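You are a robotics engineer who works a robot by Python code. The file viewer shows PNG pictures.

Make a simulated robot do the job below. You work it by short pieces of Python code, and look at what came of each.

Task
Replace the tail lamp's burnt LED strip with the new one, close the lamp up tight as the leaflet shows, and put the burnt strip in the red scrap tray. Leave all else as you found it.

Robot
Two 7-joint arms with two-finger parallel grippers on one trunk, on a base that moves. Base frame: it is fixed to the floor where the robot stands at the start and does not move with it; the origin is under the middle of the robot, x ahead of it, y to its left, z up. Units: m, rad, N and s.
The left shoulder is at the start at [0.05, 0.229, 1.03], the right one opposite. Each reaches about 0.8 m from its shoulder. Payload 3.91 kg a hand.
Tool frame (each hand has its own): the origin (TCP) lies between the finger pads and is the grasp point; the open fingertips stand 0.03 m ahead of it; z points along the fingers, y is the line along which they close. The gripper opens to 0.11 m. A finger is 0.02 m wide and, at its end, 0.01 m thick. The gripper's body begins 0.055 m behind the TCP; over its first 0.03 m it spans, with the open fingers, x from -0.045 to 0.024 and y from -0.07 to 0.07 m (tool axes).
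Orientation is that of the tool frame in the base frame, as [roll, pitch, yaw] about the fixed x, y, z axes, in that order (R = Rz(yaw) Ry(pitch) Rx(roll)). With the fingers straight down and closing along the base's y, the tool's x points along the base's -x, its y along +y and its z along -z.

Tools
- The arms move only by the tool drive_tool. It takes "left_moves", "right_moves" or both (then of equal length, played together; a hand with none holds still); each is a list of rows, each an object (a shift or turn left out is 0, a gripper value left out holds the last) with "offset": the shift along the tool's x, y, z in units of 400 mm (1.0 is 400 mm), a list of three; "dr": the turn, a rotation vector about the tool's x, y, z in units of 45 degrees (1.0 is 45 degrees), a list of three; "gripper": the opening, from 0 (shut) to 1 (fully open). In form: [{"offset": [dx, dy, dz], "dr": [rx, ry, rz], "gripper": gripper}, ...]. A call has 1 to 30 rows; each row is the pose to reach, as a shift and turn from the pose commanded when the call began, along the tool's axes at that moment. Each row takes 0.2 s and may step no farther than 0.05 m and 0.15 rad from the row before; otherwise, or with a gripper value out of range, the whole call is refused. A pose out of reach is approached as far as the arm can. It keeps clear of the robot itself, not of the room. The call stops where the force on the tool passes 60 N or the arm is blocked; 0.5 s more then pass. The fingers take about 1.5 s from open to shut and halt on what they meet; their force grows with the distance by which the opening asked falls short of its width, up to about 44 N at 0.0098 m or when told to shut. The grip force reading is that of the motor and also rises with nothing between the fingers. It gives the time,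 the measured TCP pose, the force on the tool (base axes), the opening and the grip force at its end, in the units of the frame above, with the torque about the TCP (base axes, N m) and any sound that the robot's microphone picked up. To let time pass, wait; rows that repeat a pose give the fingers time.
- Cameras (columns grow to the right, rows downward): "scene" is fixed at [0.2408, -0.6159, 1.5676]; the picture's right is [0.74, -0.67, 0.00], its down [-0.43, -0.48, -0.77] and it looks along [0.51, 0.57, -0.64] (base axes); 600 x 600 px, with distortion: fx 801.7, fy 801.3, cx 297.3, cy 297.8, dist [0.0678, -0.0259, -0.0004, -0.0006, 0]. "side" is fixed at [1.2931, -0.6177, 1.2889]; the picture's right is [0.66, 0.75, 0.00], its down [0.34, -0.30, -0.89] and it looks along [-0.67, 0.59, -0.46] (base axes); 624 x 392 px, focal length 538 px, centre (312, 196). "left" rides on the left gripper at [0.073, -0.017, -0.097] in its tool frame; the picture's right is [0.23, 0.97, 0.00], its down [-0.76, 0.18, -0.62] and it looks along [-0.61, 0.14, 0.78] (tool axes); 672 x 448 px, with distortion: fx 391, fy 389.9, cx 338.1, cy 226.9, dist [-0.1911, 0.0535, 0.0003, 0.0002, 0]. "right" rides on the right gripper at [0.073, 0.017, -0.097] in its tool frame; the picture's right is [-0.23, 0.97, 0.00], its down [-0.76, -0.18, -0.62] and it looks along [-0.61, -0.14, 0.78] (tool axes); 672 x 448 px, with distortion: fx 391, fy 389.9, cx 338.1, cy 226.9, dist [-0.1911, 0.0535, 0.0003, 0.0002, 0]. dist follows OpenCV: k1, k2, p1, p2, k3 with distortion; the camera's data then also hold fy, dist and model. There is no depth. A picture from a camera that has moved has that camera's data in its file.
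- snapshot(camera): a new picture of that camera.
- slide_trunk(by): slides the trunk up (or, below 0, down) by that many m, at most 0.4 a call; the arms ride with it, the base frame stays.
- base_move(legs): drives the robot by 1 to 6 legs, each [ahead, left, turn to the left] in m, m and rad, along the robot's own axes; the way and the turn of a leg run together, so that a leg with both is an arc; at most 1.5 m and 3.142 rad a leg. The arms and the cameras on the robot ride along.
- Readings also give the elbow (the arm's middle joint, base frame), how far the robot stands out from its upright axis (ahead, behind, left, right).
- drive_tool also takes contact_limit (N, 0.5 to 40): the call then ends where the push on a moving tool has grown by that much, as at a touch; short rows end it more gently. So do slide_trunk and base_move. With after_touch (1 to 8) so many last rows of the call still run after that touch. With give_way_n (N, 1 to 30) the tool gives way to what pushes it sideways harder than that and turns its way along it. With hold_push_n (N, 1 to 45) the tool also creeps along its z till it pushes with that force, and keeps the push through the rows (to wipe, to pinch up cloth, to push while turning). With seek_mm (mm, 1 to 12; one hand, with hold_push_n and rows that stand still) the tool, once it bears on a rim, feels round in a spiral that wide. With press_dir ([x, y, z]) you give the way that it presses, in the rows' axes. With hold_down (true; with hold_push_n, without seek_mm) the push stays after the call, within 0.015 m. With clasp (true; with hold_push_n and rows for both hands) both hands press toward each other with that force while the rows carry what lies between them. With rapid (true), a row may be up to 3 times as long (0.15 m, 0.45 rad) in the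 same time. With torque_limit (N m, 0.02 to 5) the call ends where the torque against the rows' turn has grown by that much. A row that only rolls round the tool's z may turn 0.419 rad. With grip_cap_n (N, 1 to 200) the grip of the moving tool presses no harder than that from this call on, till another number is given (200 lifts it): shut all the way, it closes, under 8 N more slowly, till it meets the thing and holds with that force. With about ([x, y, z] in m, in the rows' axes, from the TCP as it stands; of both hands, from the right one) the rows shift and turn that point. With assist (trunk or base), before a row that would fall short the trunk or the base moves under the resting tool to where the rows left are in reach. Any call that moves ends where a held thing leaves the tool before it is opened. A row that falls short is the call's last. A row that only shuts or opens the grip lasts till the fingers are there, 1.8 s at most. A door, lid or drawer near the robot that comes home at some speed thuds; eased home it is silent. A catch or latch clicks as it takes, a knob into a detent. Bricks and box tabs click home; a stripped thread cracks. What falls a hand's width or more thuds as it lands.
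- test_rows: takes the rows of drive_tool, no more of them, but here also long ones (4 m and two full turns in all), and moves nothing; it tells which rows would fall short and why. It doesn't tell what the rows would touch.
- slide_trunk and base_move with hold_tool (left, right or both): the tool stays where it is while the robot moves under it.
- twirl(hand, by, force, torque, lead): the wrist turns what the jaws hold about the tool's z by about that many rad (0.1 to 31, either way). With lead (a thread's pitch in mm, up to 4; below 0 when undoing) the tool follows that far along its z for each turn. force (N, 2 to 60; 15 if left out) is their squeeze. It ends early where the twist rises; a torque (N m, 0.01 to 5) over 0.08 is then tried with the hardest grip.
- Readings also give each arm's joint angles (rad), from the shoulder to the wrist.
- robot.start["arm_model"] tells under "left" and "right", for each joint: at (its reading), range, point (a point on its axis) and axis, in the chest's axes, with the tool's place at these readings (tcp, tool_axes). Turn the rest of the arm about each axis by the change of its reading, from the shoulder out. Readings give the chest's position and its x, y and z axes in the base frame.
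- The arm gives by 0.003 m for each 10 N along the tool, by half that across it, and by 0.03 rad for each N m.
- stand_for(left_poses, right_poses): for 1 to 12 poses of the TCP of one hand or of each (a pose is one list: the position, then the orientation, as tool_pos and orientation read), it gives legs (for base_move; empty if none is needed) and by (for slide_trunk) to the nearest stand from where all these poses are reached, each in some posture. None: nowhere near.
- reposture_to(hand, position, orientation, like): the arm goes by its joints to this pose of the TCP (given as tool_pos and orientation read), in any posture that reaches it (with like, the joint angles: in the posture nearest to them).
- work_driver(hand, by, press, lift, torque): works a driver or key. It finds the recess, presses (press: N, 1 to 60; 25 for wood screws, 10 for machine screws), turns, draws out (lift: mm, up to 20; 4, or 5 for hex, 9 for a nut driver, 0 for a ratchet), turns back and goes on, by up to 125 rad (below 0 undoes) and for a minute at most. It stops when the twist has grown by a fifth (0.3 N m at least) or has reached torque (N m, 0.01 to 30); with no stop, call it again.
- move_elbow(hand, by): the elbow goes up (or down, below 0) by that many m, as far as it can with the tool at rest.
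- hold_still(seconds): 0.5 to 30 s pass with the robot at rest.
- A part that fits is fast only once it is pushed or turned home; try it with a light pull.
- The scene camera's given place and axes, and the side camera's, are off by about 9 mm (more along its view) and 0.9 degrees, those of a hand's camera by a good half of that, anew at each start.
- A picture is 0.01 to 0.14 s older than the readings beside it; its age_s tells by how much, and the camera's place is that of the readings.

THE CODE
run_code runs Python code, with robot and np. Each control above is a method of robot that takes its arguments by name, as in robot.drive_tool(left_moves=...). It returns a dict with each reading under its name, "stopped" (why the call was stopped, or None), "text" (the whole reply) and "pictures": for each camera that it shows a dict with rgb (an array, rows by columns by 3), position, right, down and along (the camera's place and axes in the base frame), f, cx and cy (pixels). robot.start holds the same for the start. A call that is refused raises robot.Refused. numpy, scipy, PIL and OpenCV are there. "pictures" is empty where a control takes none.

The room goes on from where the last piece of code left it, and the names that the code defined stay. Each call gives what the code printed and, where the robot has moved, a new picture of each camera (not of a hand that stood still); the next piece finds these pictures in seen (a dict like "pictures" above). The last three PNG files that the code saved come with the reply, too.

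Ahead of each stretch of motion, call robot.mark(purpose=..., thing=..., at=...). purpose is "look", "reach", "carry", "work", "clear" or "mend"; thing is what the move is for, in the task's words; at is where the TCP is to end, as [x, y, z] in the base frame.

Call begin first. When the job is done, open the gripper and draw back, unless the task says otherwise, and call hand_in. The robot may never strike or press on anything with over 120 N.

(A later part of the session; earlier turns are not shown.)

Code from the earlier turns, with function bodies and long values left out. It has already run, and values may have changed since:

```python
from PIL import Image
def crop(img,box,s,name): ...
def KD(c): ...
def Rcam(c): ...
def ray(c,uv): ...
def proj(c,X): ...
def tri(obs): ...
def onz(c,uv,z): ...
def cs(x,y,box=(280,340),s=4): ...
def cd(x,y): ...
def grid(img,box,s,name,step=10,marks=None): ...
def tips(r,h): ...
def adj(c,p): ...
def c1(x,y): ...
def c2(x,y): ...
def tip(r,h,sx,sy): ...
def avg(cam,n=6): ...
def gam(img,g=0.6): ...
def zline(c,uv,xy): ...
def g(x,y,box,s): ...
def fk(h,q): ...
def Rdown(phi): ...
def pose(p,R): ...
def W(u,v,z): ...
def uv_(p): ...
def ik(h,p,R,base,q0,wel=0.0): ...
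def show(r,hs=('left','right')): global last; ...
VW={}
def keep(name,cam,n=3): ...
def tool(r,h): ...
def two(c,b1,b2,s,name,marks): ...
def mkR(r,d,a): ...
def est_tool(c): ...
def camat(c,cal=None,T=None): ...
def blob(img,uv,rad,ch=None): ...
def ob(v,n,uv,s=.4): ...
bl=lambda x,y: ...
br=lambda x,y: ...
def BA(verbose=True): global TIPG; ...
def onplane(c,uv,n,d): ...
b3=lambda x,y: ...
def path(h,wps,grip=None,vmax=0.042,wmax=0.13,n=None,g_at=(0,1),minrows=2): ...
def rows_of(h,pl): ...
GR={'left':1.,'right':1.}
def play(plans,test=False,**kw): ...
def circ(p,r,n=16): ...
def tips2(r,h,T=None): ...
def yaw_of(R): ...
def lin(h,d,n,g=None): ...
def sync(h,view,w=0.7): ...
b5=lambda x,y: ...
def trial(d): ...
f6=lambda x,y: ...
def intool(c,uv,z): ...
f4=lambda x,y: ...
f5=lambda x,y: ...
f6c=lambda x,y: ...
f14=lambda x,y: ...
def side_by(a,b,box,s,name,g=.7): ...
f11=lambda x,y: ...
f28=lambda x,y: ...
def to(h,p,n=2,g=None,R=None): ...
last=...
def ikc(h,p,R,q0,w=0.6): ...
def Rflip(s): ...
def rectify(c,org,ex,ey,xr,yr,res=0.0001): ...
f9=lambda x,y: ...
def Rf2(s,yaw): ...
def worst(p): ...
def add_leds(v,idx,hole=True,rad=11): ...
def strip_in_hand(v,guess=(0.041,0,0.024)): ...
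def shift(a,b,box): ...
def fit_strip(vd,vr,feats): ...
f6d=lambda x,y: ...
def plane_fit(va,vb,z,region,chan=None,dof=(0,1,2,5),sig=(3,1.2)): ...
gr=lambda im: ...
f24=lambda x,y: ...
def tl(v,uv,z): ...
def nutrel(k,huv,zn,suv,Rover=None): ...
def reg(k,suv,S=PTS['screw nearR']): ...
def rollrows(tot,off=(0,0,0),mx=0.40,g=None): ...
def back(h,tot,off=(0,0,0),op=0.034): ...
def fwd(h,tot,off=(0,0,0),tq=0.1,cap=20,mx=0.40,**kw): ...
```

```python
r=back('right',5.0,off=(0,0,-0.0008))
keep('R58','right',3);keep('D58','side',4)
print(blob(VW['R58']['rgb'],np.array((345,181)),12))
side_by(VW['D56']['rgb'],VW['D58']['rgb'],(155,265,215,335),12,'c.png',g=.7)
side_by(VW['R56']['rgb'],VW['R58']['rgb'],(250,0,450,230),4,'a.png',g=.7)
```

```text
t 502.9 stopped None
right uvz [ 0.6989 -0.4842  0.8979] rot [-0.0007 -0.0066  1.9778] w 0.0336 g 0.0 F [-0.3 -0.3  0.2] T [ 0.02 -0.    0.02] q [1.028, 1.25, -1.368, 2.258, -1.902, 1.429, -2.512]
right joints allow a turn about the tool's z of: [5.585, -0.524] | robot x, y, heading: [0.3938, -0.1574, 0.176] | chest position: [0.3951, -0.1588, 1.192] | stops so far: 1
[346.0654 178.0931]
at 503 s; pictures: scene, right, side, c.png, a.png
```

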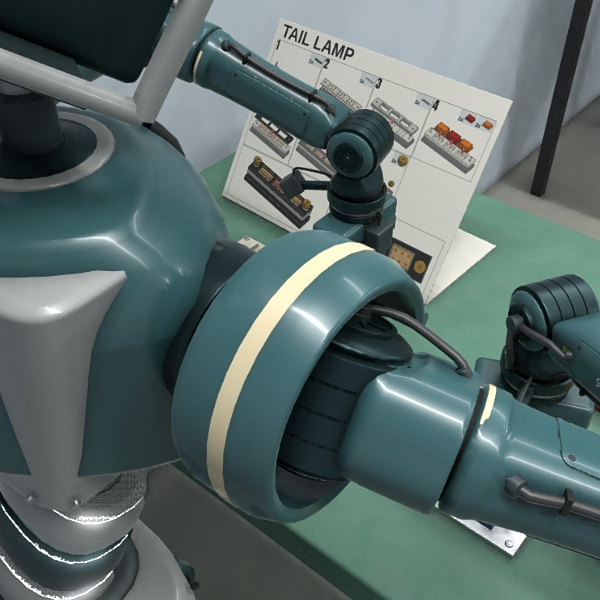

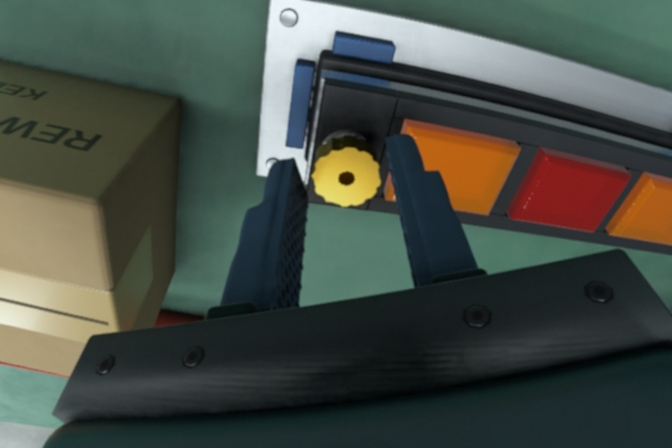

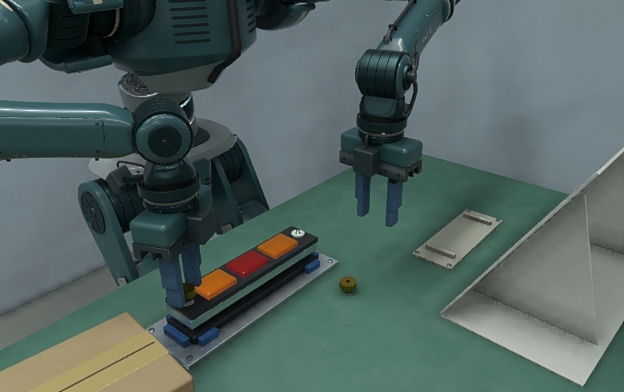

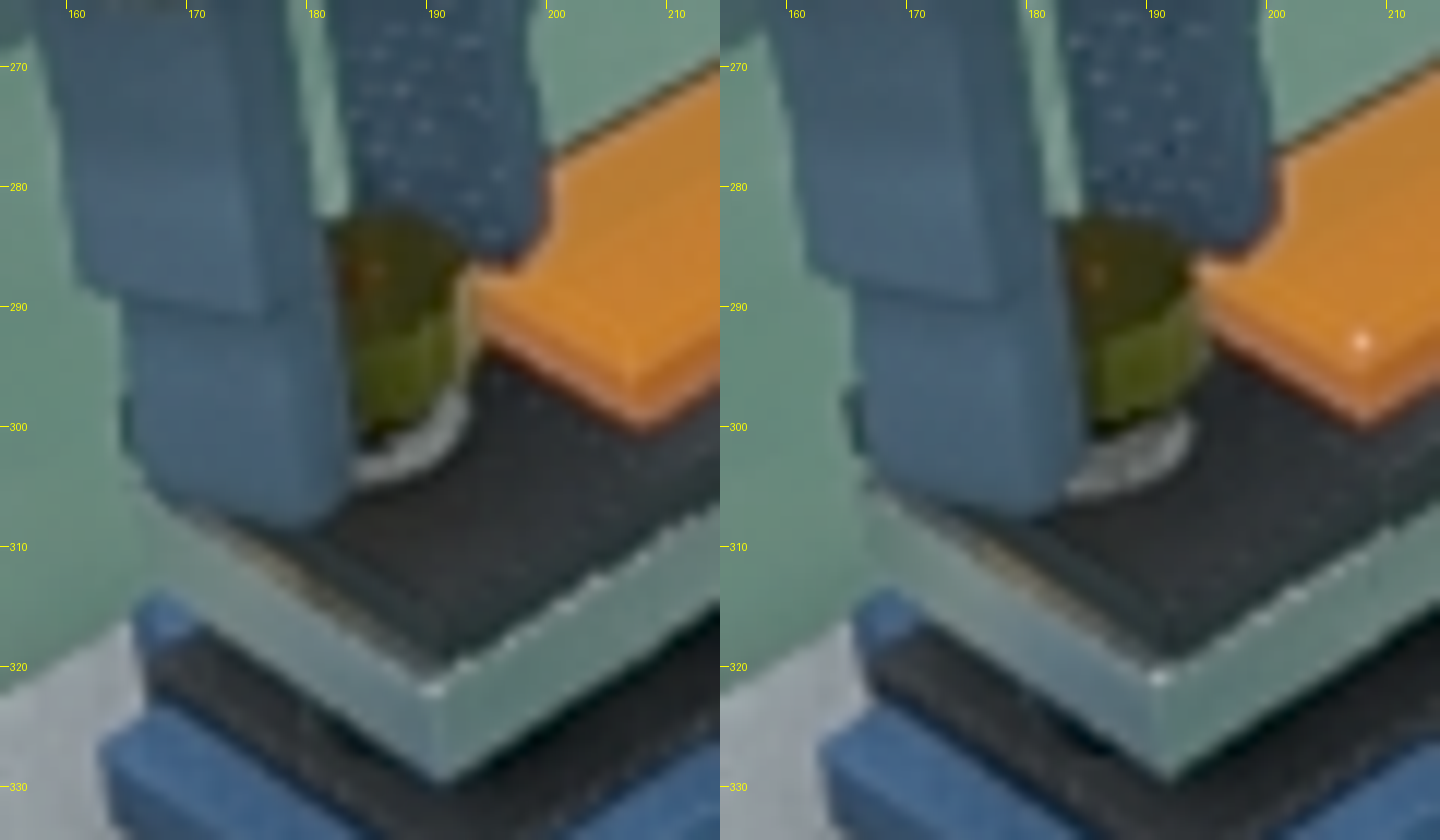

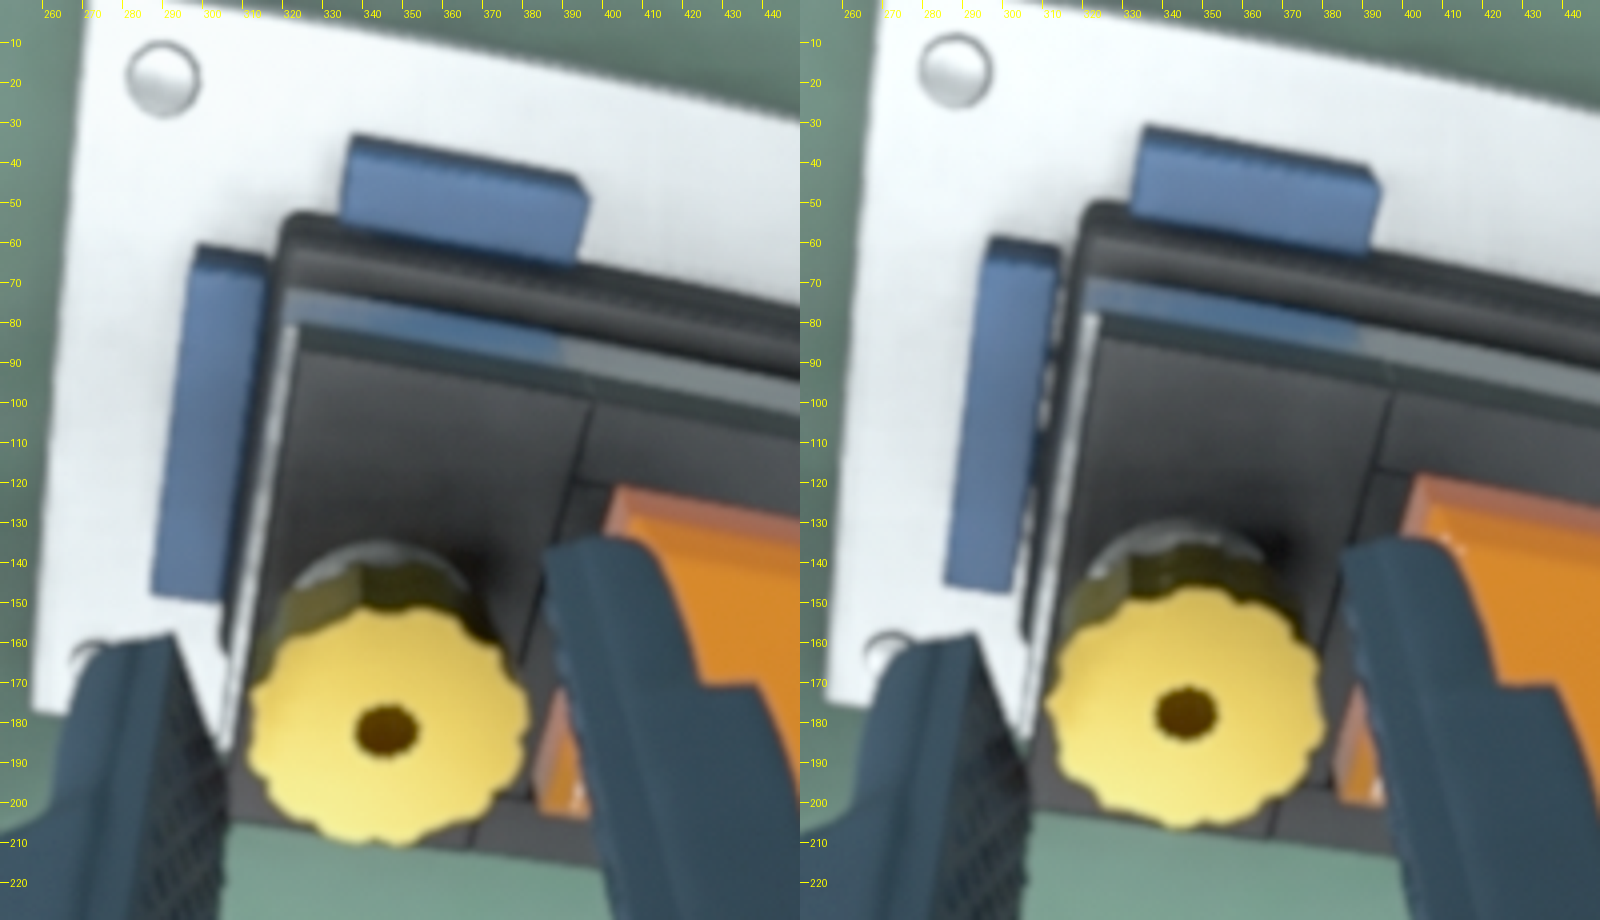

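```python
r=fwd('right',5.0,tq=0.12,hold_push_n=2)
if r['stopped'] is None:
    r=back('right',5.0,off=(0,0,-0.0006))
    keep('R59','right',2);keep('D59','side',3);print(blob(VW['R59']['rgb'],np.array((345,179)),12))
side_by(VW['D58']['rgb'],VW['D59']['rgb'],(155,265,215,335),12,'c.png',g=.7)
side_by(VW['R58']['rgb'],VW['R59']['rgb'],(250,0,450,230),4,'a.png',g=.7)
```

```text
t 507.5 stopped None
right uvz [ 0.6995 -0.4827  0.8972] rot [-0.0024 -0.0001 -3.0244] w 0.0237 g 21.0 F [-2.1  1.2  2.5] T [-0.03  0.03  0.03] q [0.665, 1.187, -0.958, 2.255, -1.96, 1.569, 2.443]
right joints allow a turn about the tool's z of: [0.524, -5.411] | robot x, y, heading: [0.3938, -0.1574, 0.176] | chest position: [0.3948, -0.1586, 1.192] | stops so far: 1
t 511.2 stopped None
right uvz [ 0.6994 -0.4832  0.8968] rot [ 0.0022 -0.0043  1.9758] w 0.0343 g 0.1 F [ 0.3 -0.9  0.8] T [ 0.01 -0.02 -0.02] q [0.918, 1.239, -1.241, 2.257, -1.911, 1.47, -2.522]
right joints allow a turn about the tool's z of: [5.585, -0.524] | robot x, y, heading: [0.3938, -0.1574, 0.176] | chest position: [0.3938, -0.1594, 1.1894] | stops so far: 1
[344.866  180.4663]
at 511 s; pictures: scene, side, c.png, a.png
```

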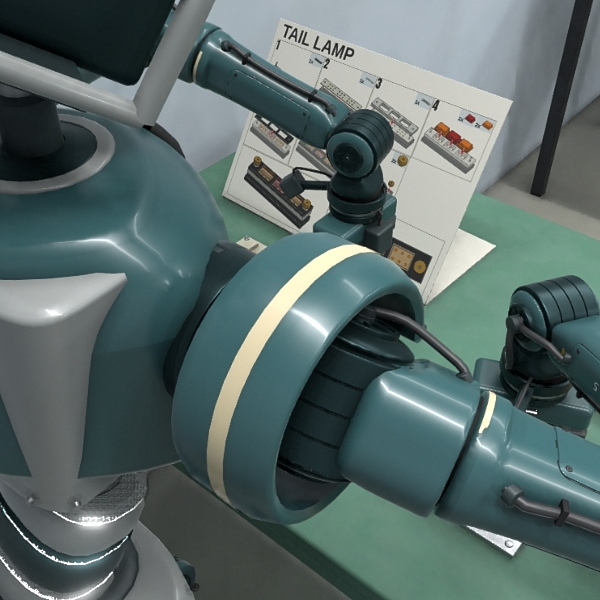

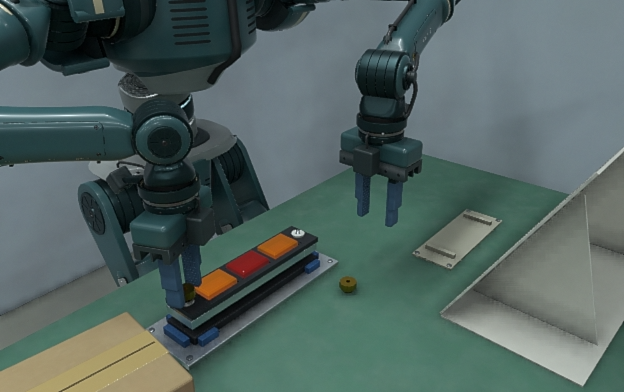

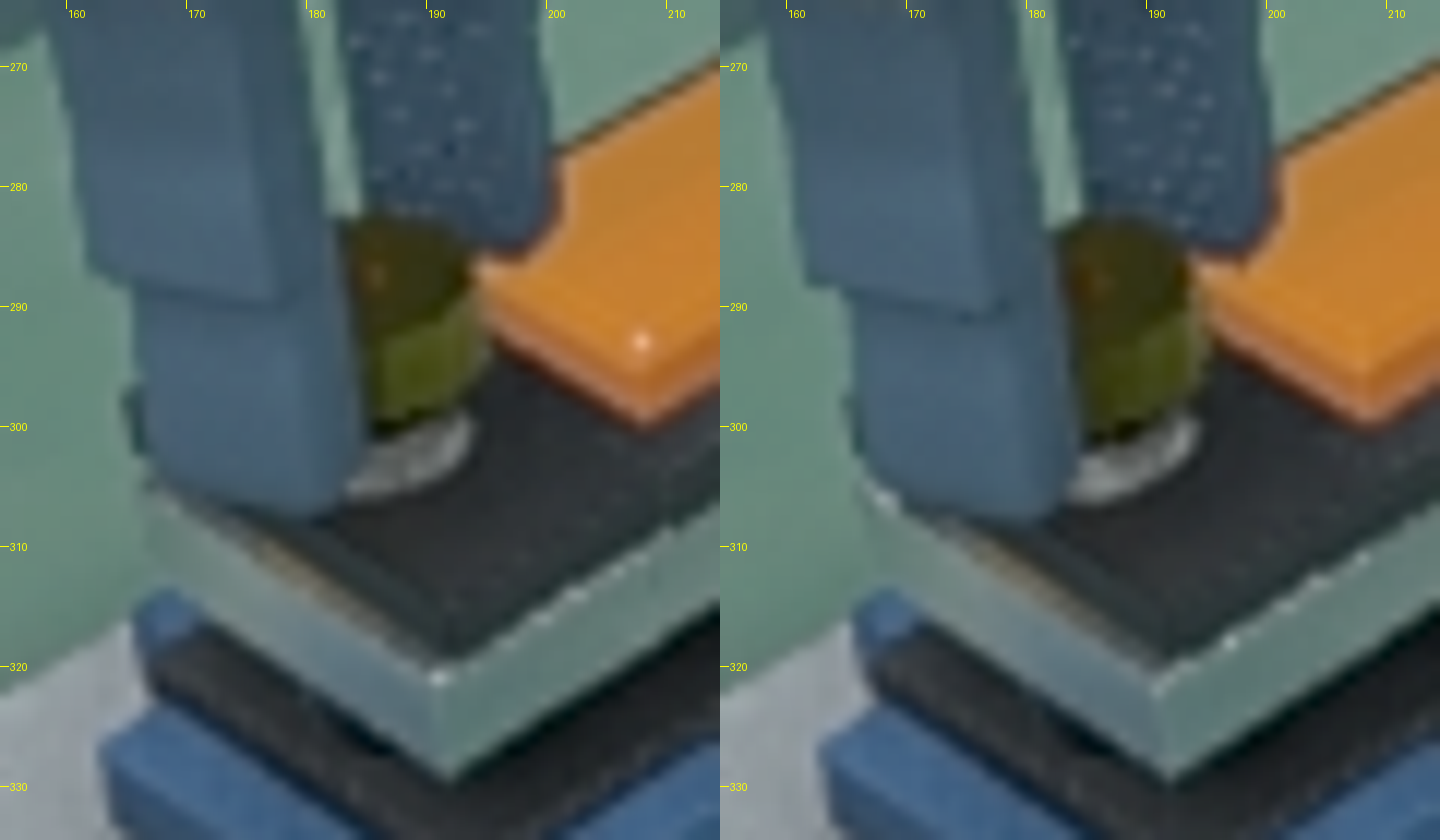

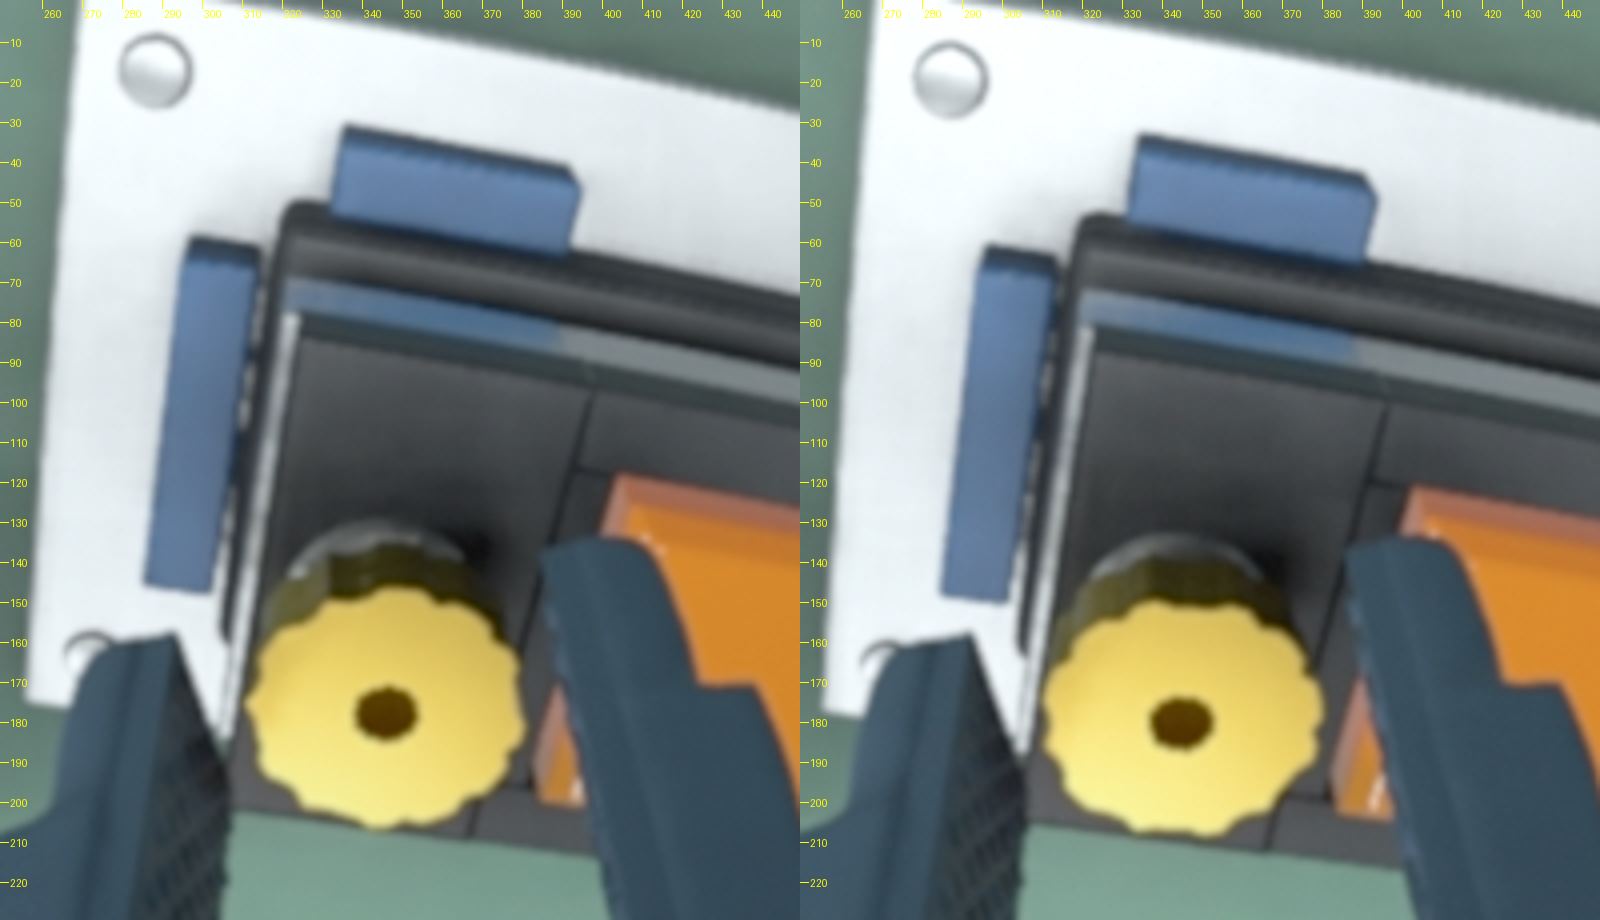

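```python
print({k:v for k,v in last.items() if 'elbow' in k}, uv_(np.array(last['right_elbow'])) if 'right_elbow' in last else None)
r=fwd('right',5.0,tq=0.12,hold_push_n=2)
if r['stopped'] is None:
    r=back('right',5.0,off=(0,0,-0.0006))
    keep('R60','right',2);keep('D60','side',3);print(blob(VW['R60']['rgb'],np.array((345,179)),12))
    side_by(VW['D59']['rgb'],VW['D60']['rgb'],(155,265,215,335),12,'c.png',g=.7)
    side_by(VW['R59']['rgb'],VW['R60']['rgb'],(250,0,450,230),4,'a.png',g=.7)
print(uv_(np.array(last['right_elbow'])))
```

```text
{'left_elbow': [0.6991, 0.1806, 1.2018], 'right_elbow': [0.6308, -0.6407, 1.1273]} [ 0.5276 -0.7281  1.1273]
t 515.4 stopped None
right uvz [ 0.6991 -0.4836  0.897 ] rot [ 0.0026 -0.0029 -3.0284] w 0.0249 g 21.3 F [-0.3  0.6  2.3] T [-0.04  0.02  0.03] q [0.55, 1.154, -0.822, 2.257, -1.988, 1.623, 2.426]
right joints allow a turn about the tool's z of: [0.698, -5.411] | robot x, y, heading: [0.3938, -0.1575, 0.176] | chest position: [0.3937, -0.1593, 1.1895] | stops so far: 1
t 519.1 stopped None
right uvz [ 0.6983 -0.4847  0.8965] rot [ 0.0013 -0.0037  1.9758] w 0.0339 g 0.1 F [-0.  -0.2  0.8] T [ 0.02  0.04 -0.02] q [0.845, 1.23, -1.168, 2.255, -1.927, 1.489, -2.536]
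right joints allow a turn about the tool's z of: [5.585, -0.349] | robot x, y, heading: [0.3938, -0.1574, 0.176] | chest position: [0.3956, -0.1585, 1.1921] | stops so far: 1
[347.0254 180.1839]
[ 0.5247 -0.7296  1.1196]
at 519 s; pictures: scene, side, c.png, a.png
```

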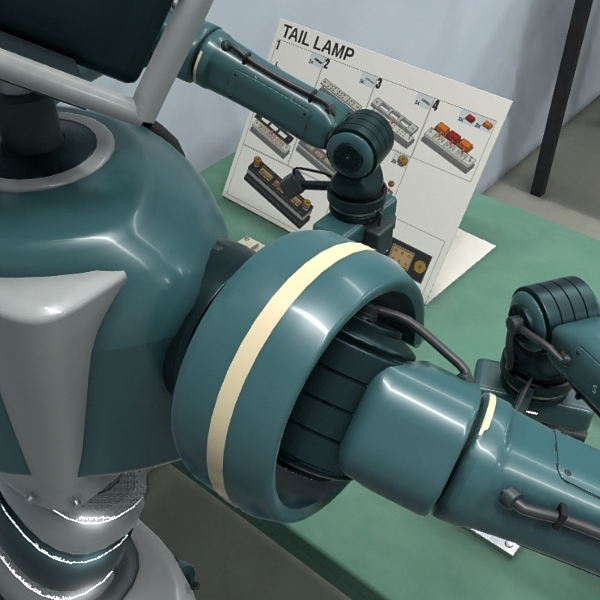

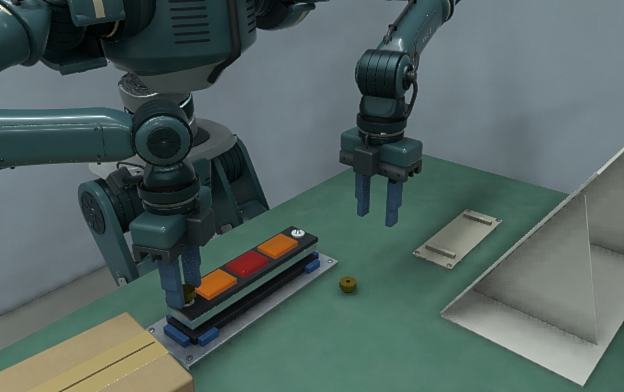

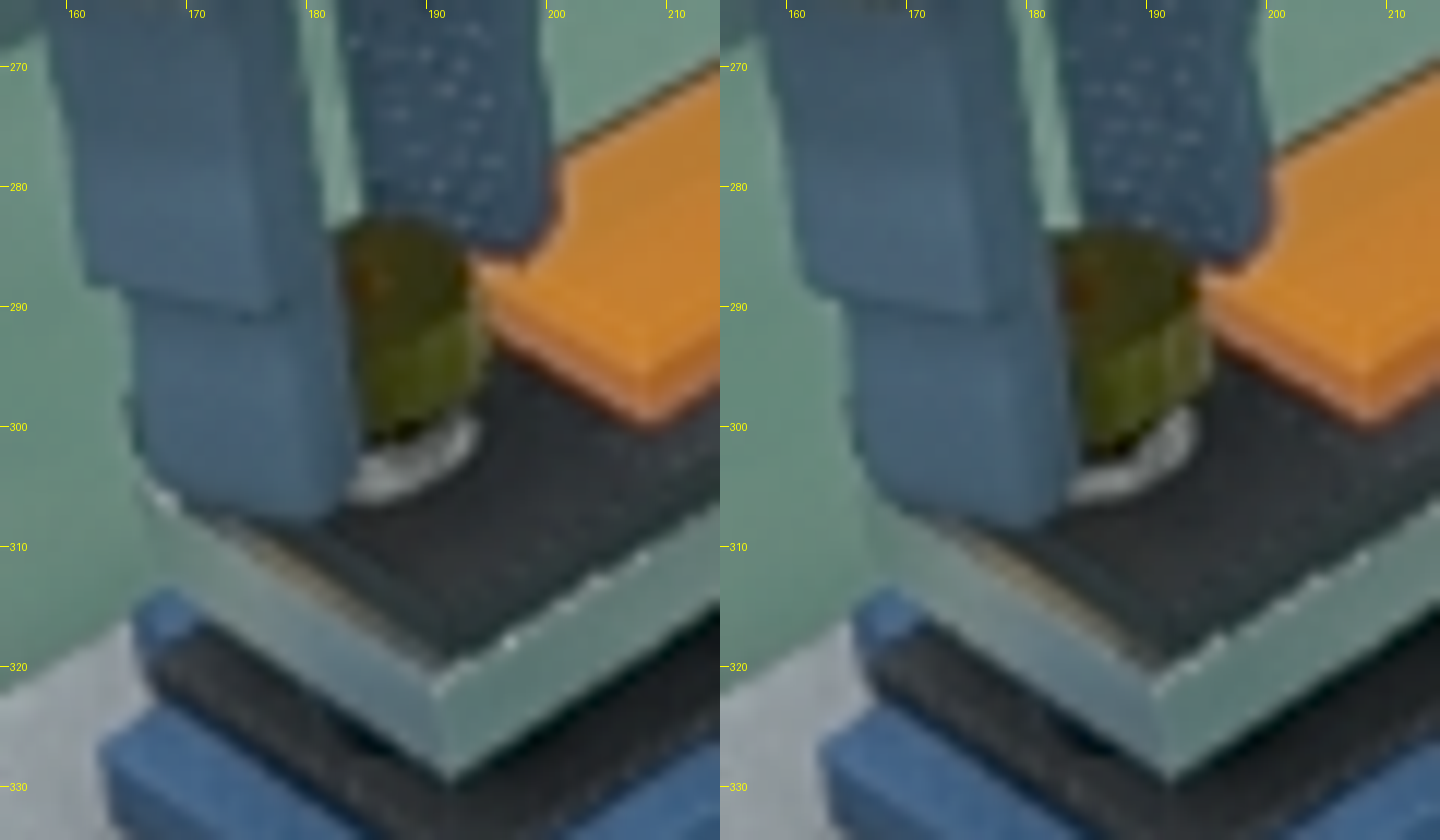

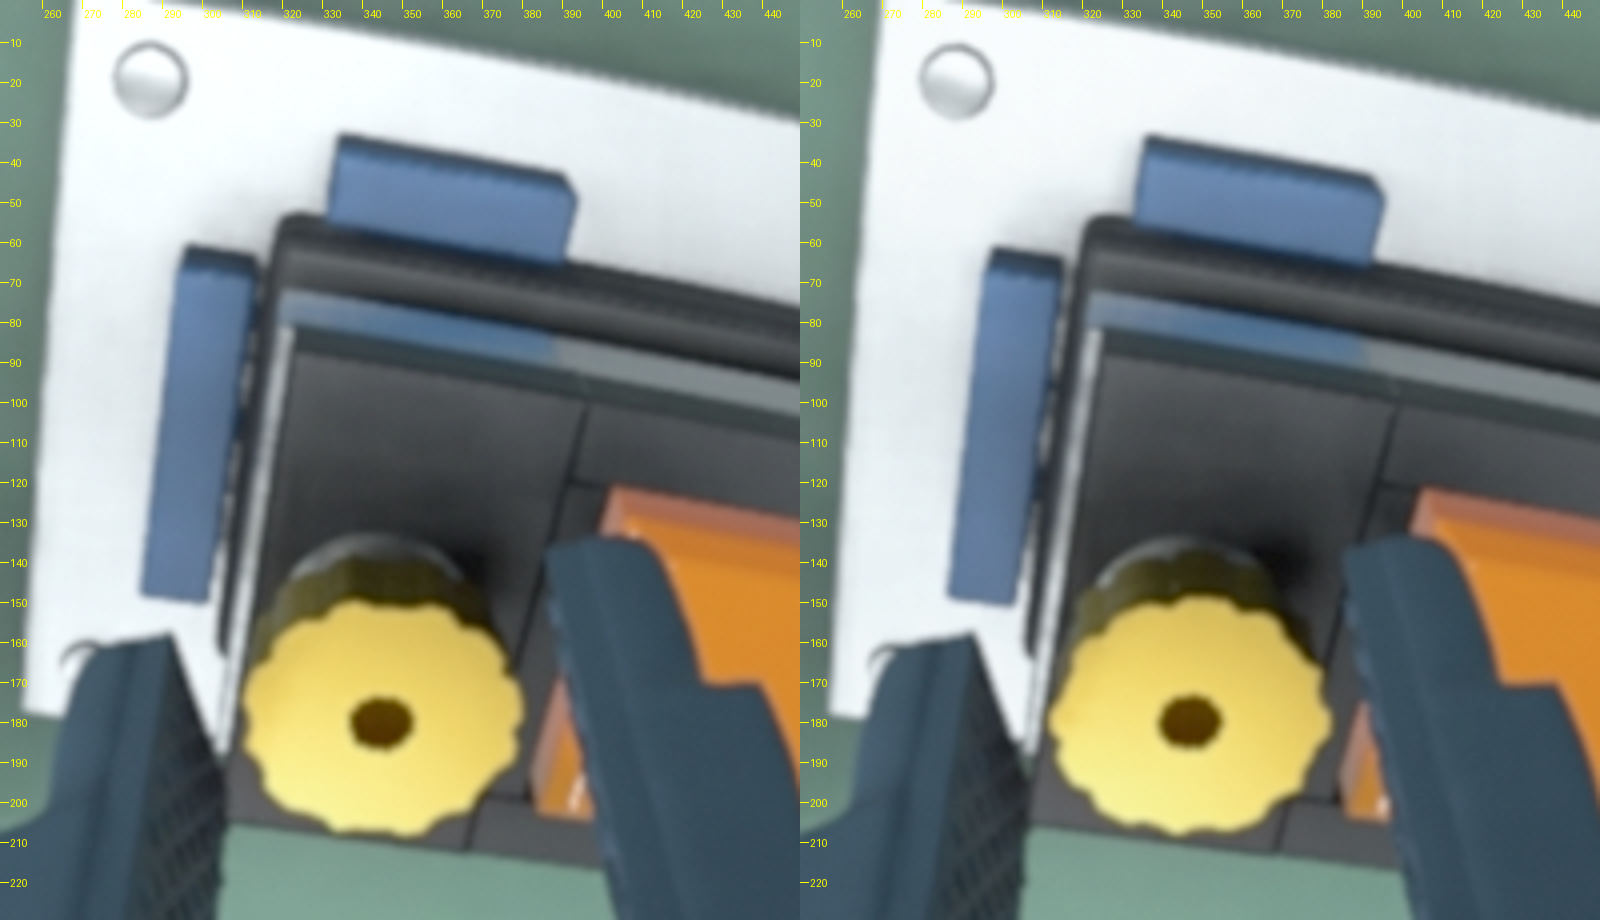

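```python
r=fwd('right',4.6,off=(0,0.0005,0),tq=0.10,hold_push_n=2)
keep('R61','right',2);keep('D61','side',4)
side_by(VW['D60']['rgb'],VW['D61']['rgb'],(155,265,215,335),12,'c.png',g=.7)
side_by(VW['D54']['rgb'],VW['D61']['rgb'],(270,210,330,270),12,'a.png',g=.7)
print(last['right_tool_pos'],last['right_orientation'])
keep('L61','left',3)
```

```text
t 523.8 stopped None
right uvz [ 0.699  -0.484   0.8958] rot [ 0.0027  0.0035 -2.6314] w 0.0248 g 21.2 F [ 0.5 -0.7 -0.6] T [ 0.01 -0.02  0.  ] q [0.496, 1.136, -0.766, 2.253, -2.004, 1.639, 2.011]
right joints allow a turn about the tool's z of: [1.222, -5.061] | robot x, y, heading: [0.3938, -0.1574, 0.176] | chest position: [0.3956, -0.1585, 1.1921] | stops so far: 1
[0.7637, -0.3737, 0.8958] [-3.139, 0.002, -0.91]
at 524 s; pictures: scene, right, side, c.png, a.png
```

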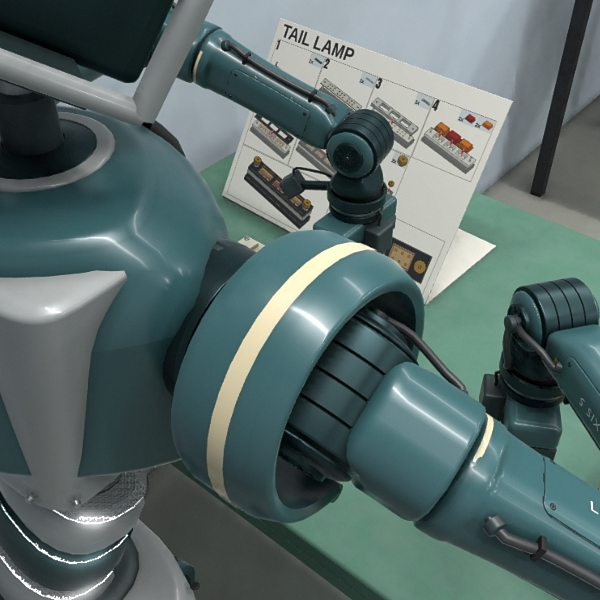

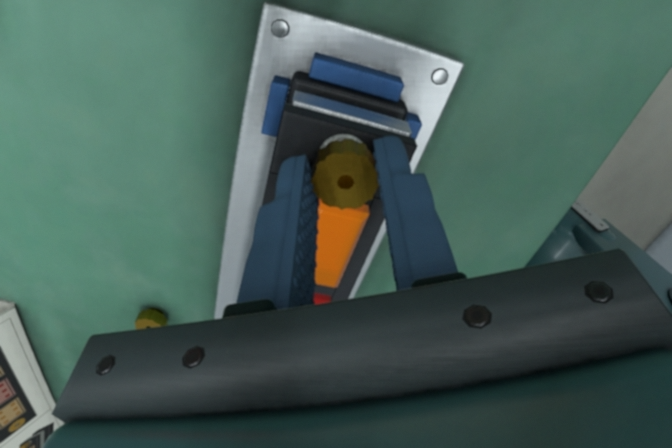

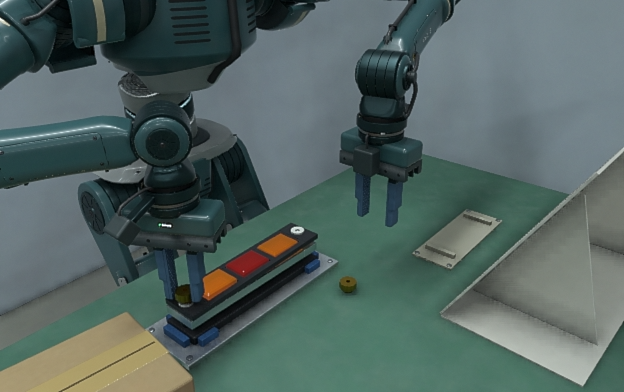

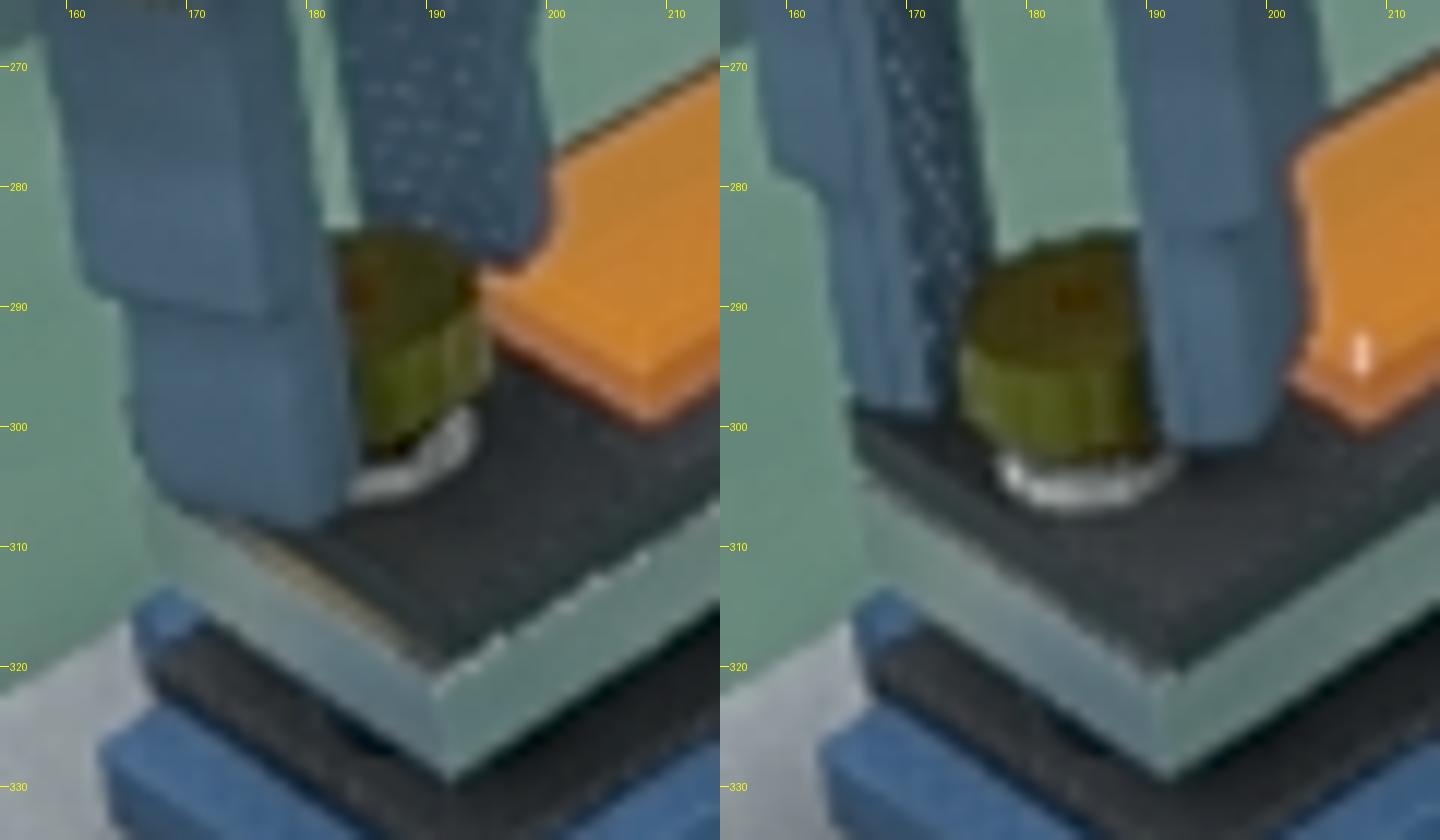

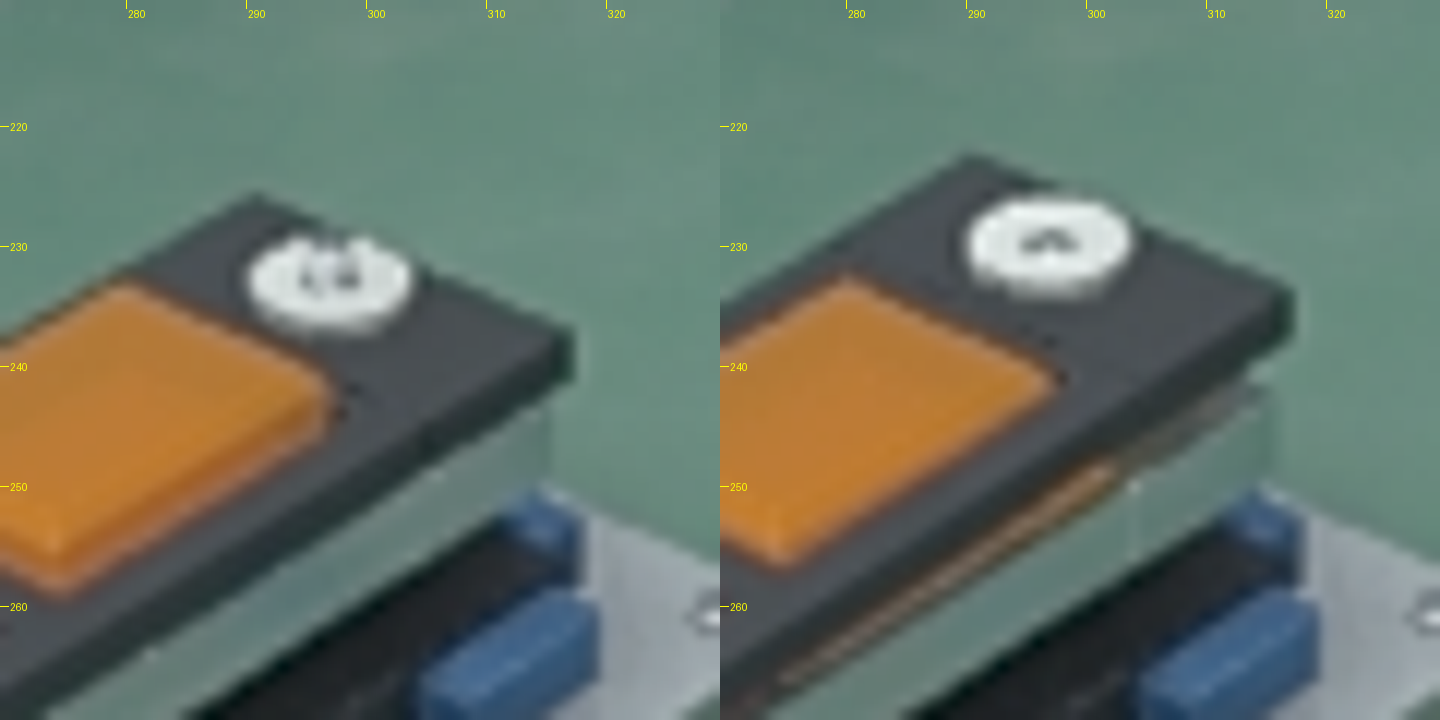

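```python
robot.mark(purpose='mend',thing='right nut: ease it back till the bezel lies level',at=list(map(float,W(0.6985,-0.4838,0.8965))))
r=robot.drive_tool(right_moves=rollrows(-4.0),hold_push_n=1.5);show(r,('right',))
keep('R62','right',2);keep('D62','side',4)
side_by(VW['D54']['rgb'],VW['D62']['rgb'],(270,210,330,270),12,'a.png',g=.7)
side_by(VW['D0']['rgb'],VW['D62']['rgb'],(270,210,330,270),12,'b.png',g=.7)
side_by(VW['D0']['rgb'],VW['D62']['rgb'],(155,265,215,335),12,'c.png',g=.7)
```

```text
t 526.7 stopped None
right uvz [ 0.6977 -0.4825  0.8958] rot [-0.0021 -0.0026  1.3756] w 0.0248 g 20.5 F [-0.2 -0.5  2.1] T [ 0.    0.   -0.04] q [0.756, 1.211, -1.07, 2.257, -1.95, 1.524, -1.941]
right joints allow a turn about the tool's z of: [5.236, -1.047] | robot x, y, heading: [0.3938, -0.1574, 0.176] | chest position: [0.3954, -0.1585, 1.1921] | stops so far: 1
at 527 s; pictures: scene, right, side, a.png, b.png, c.png
```

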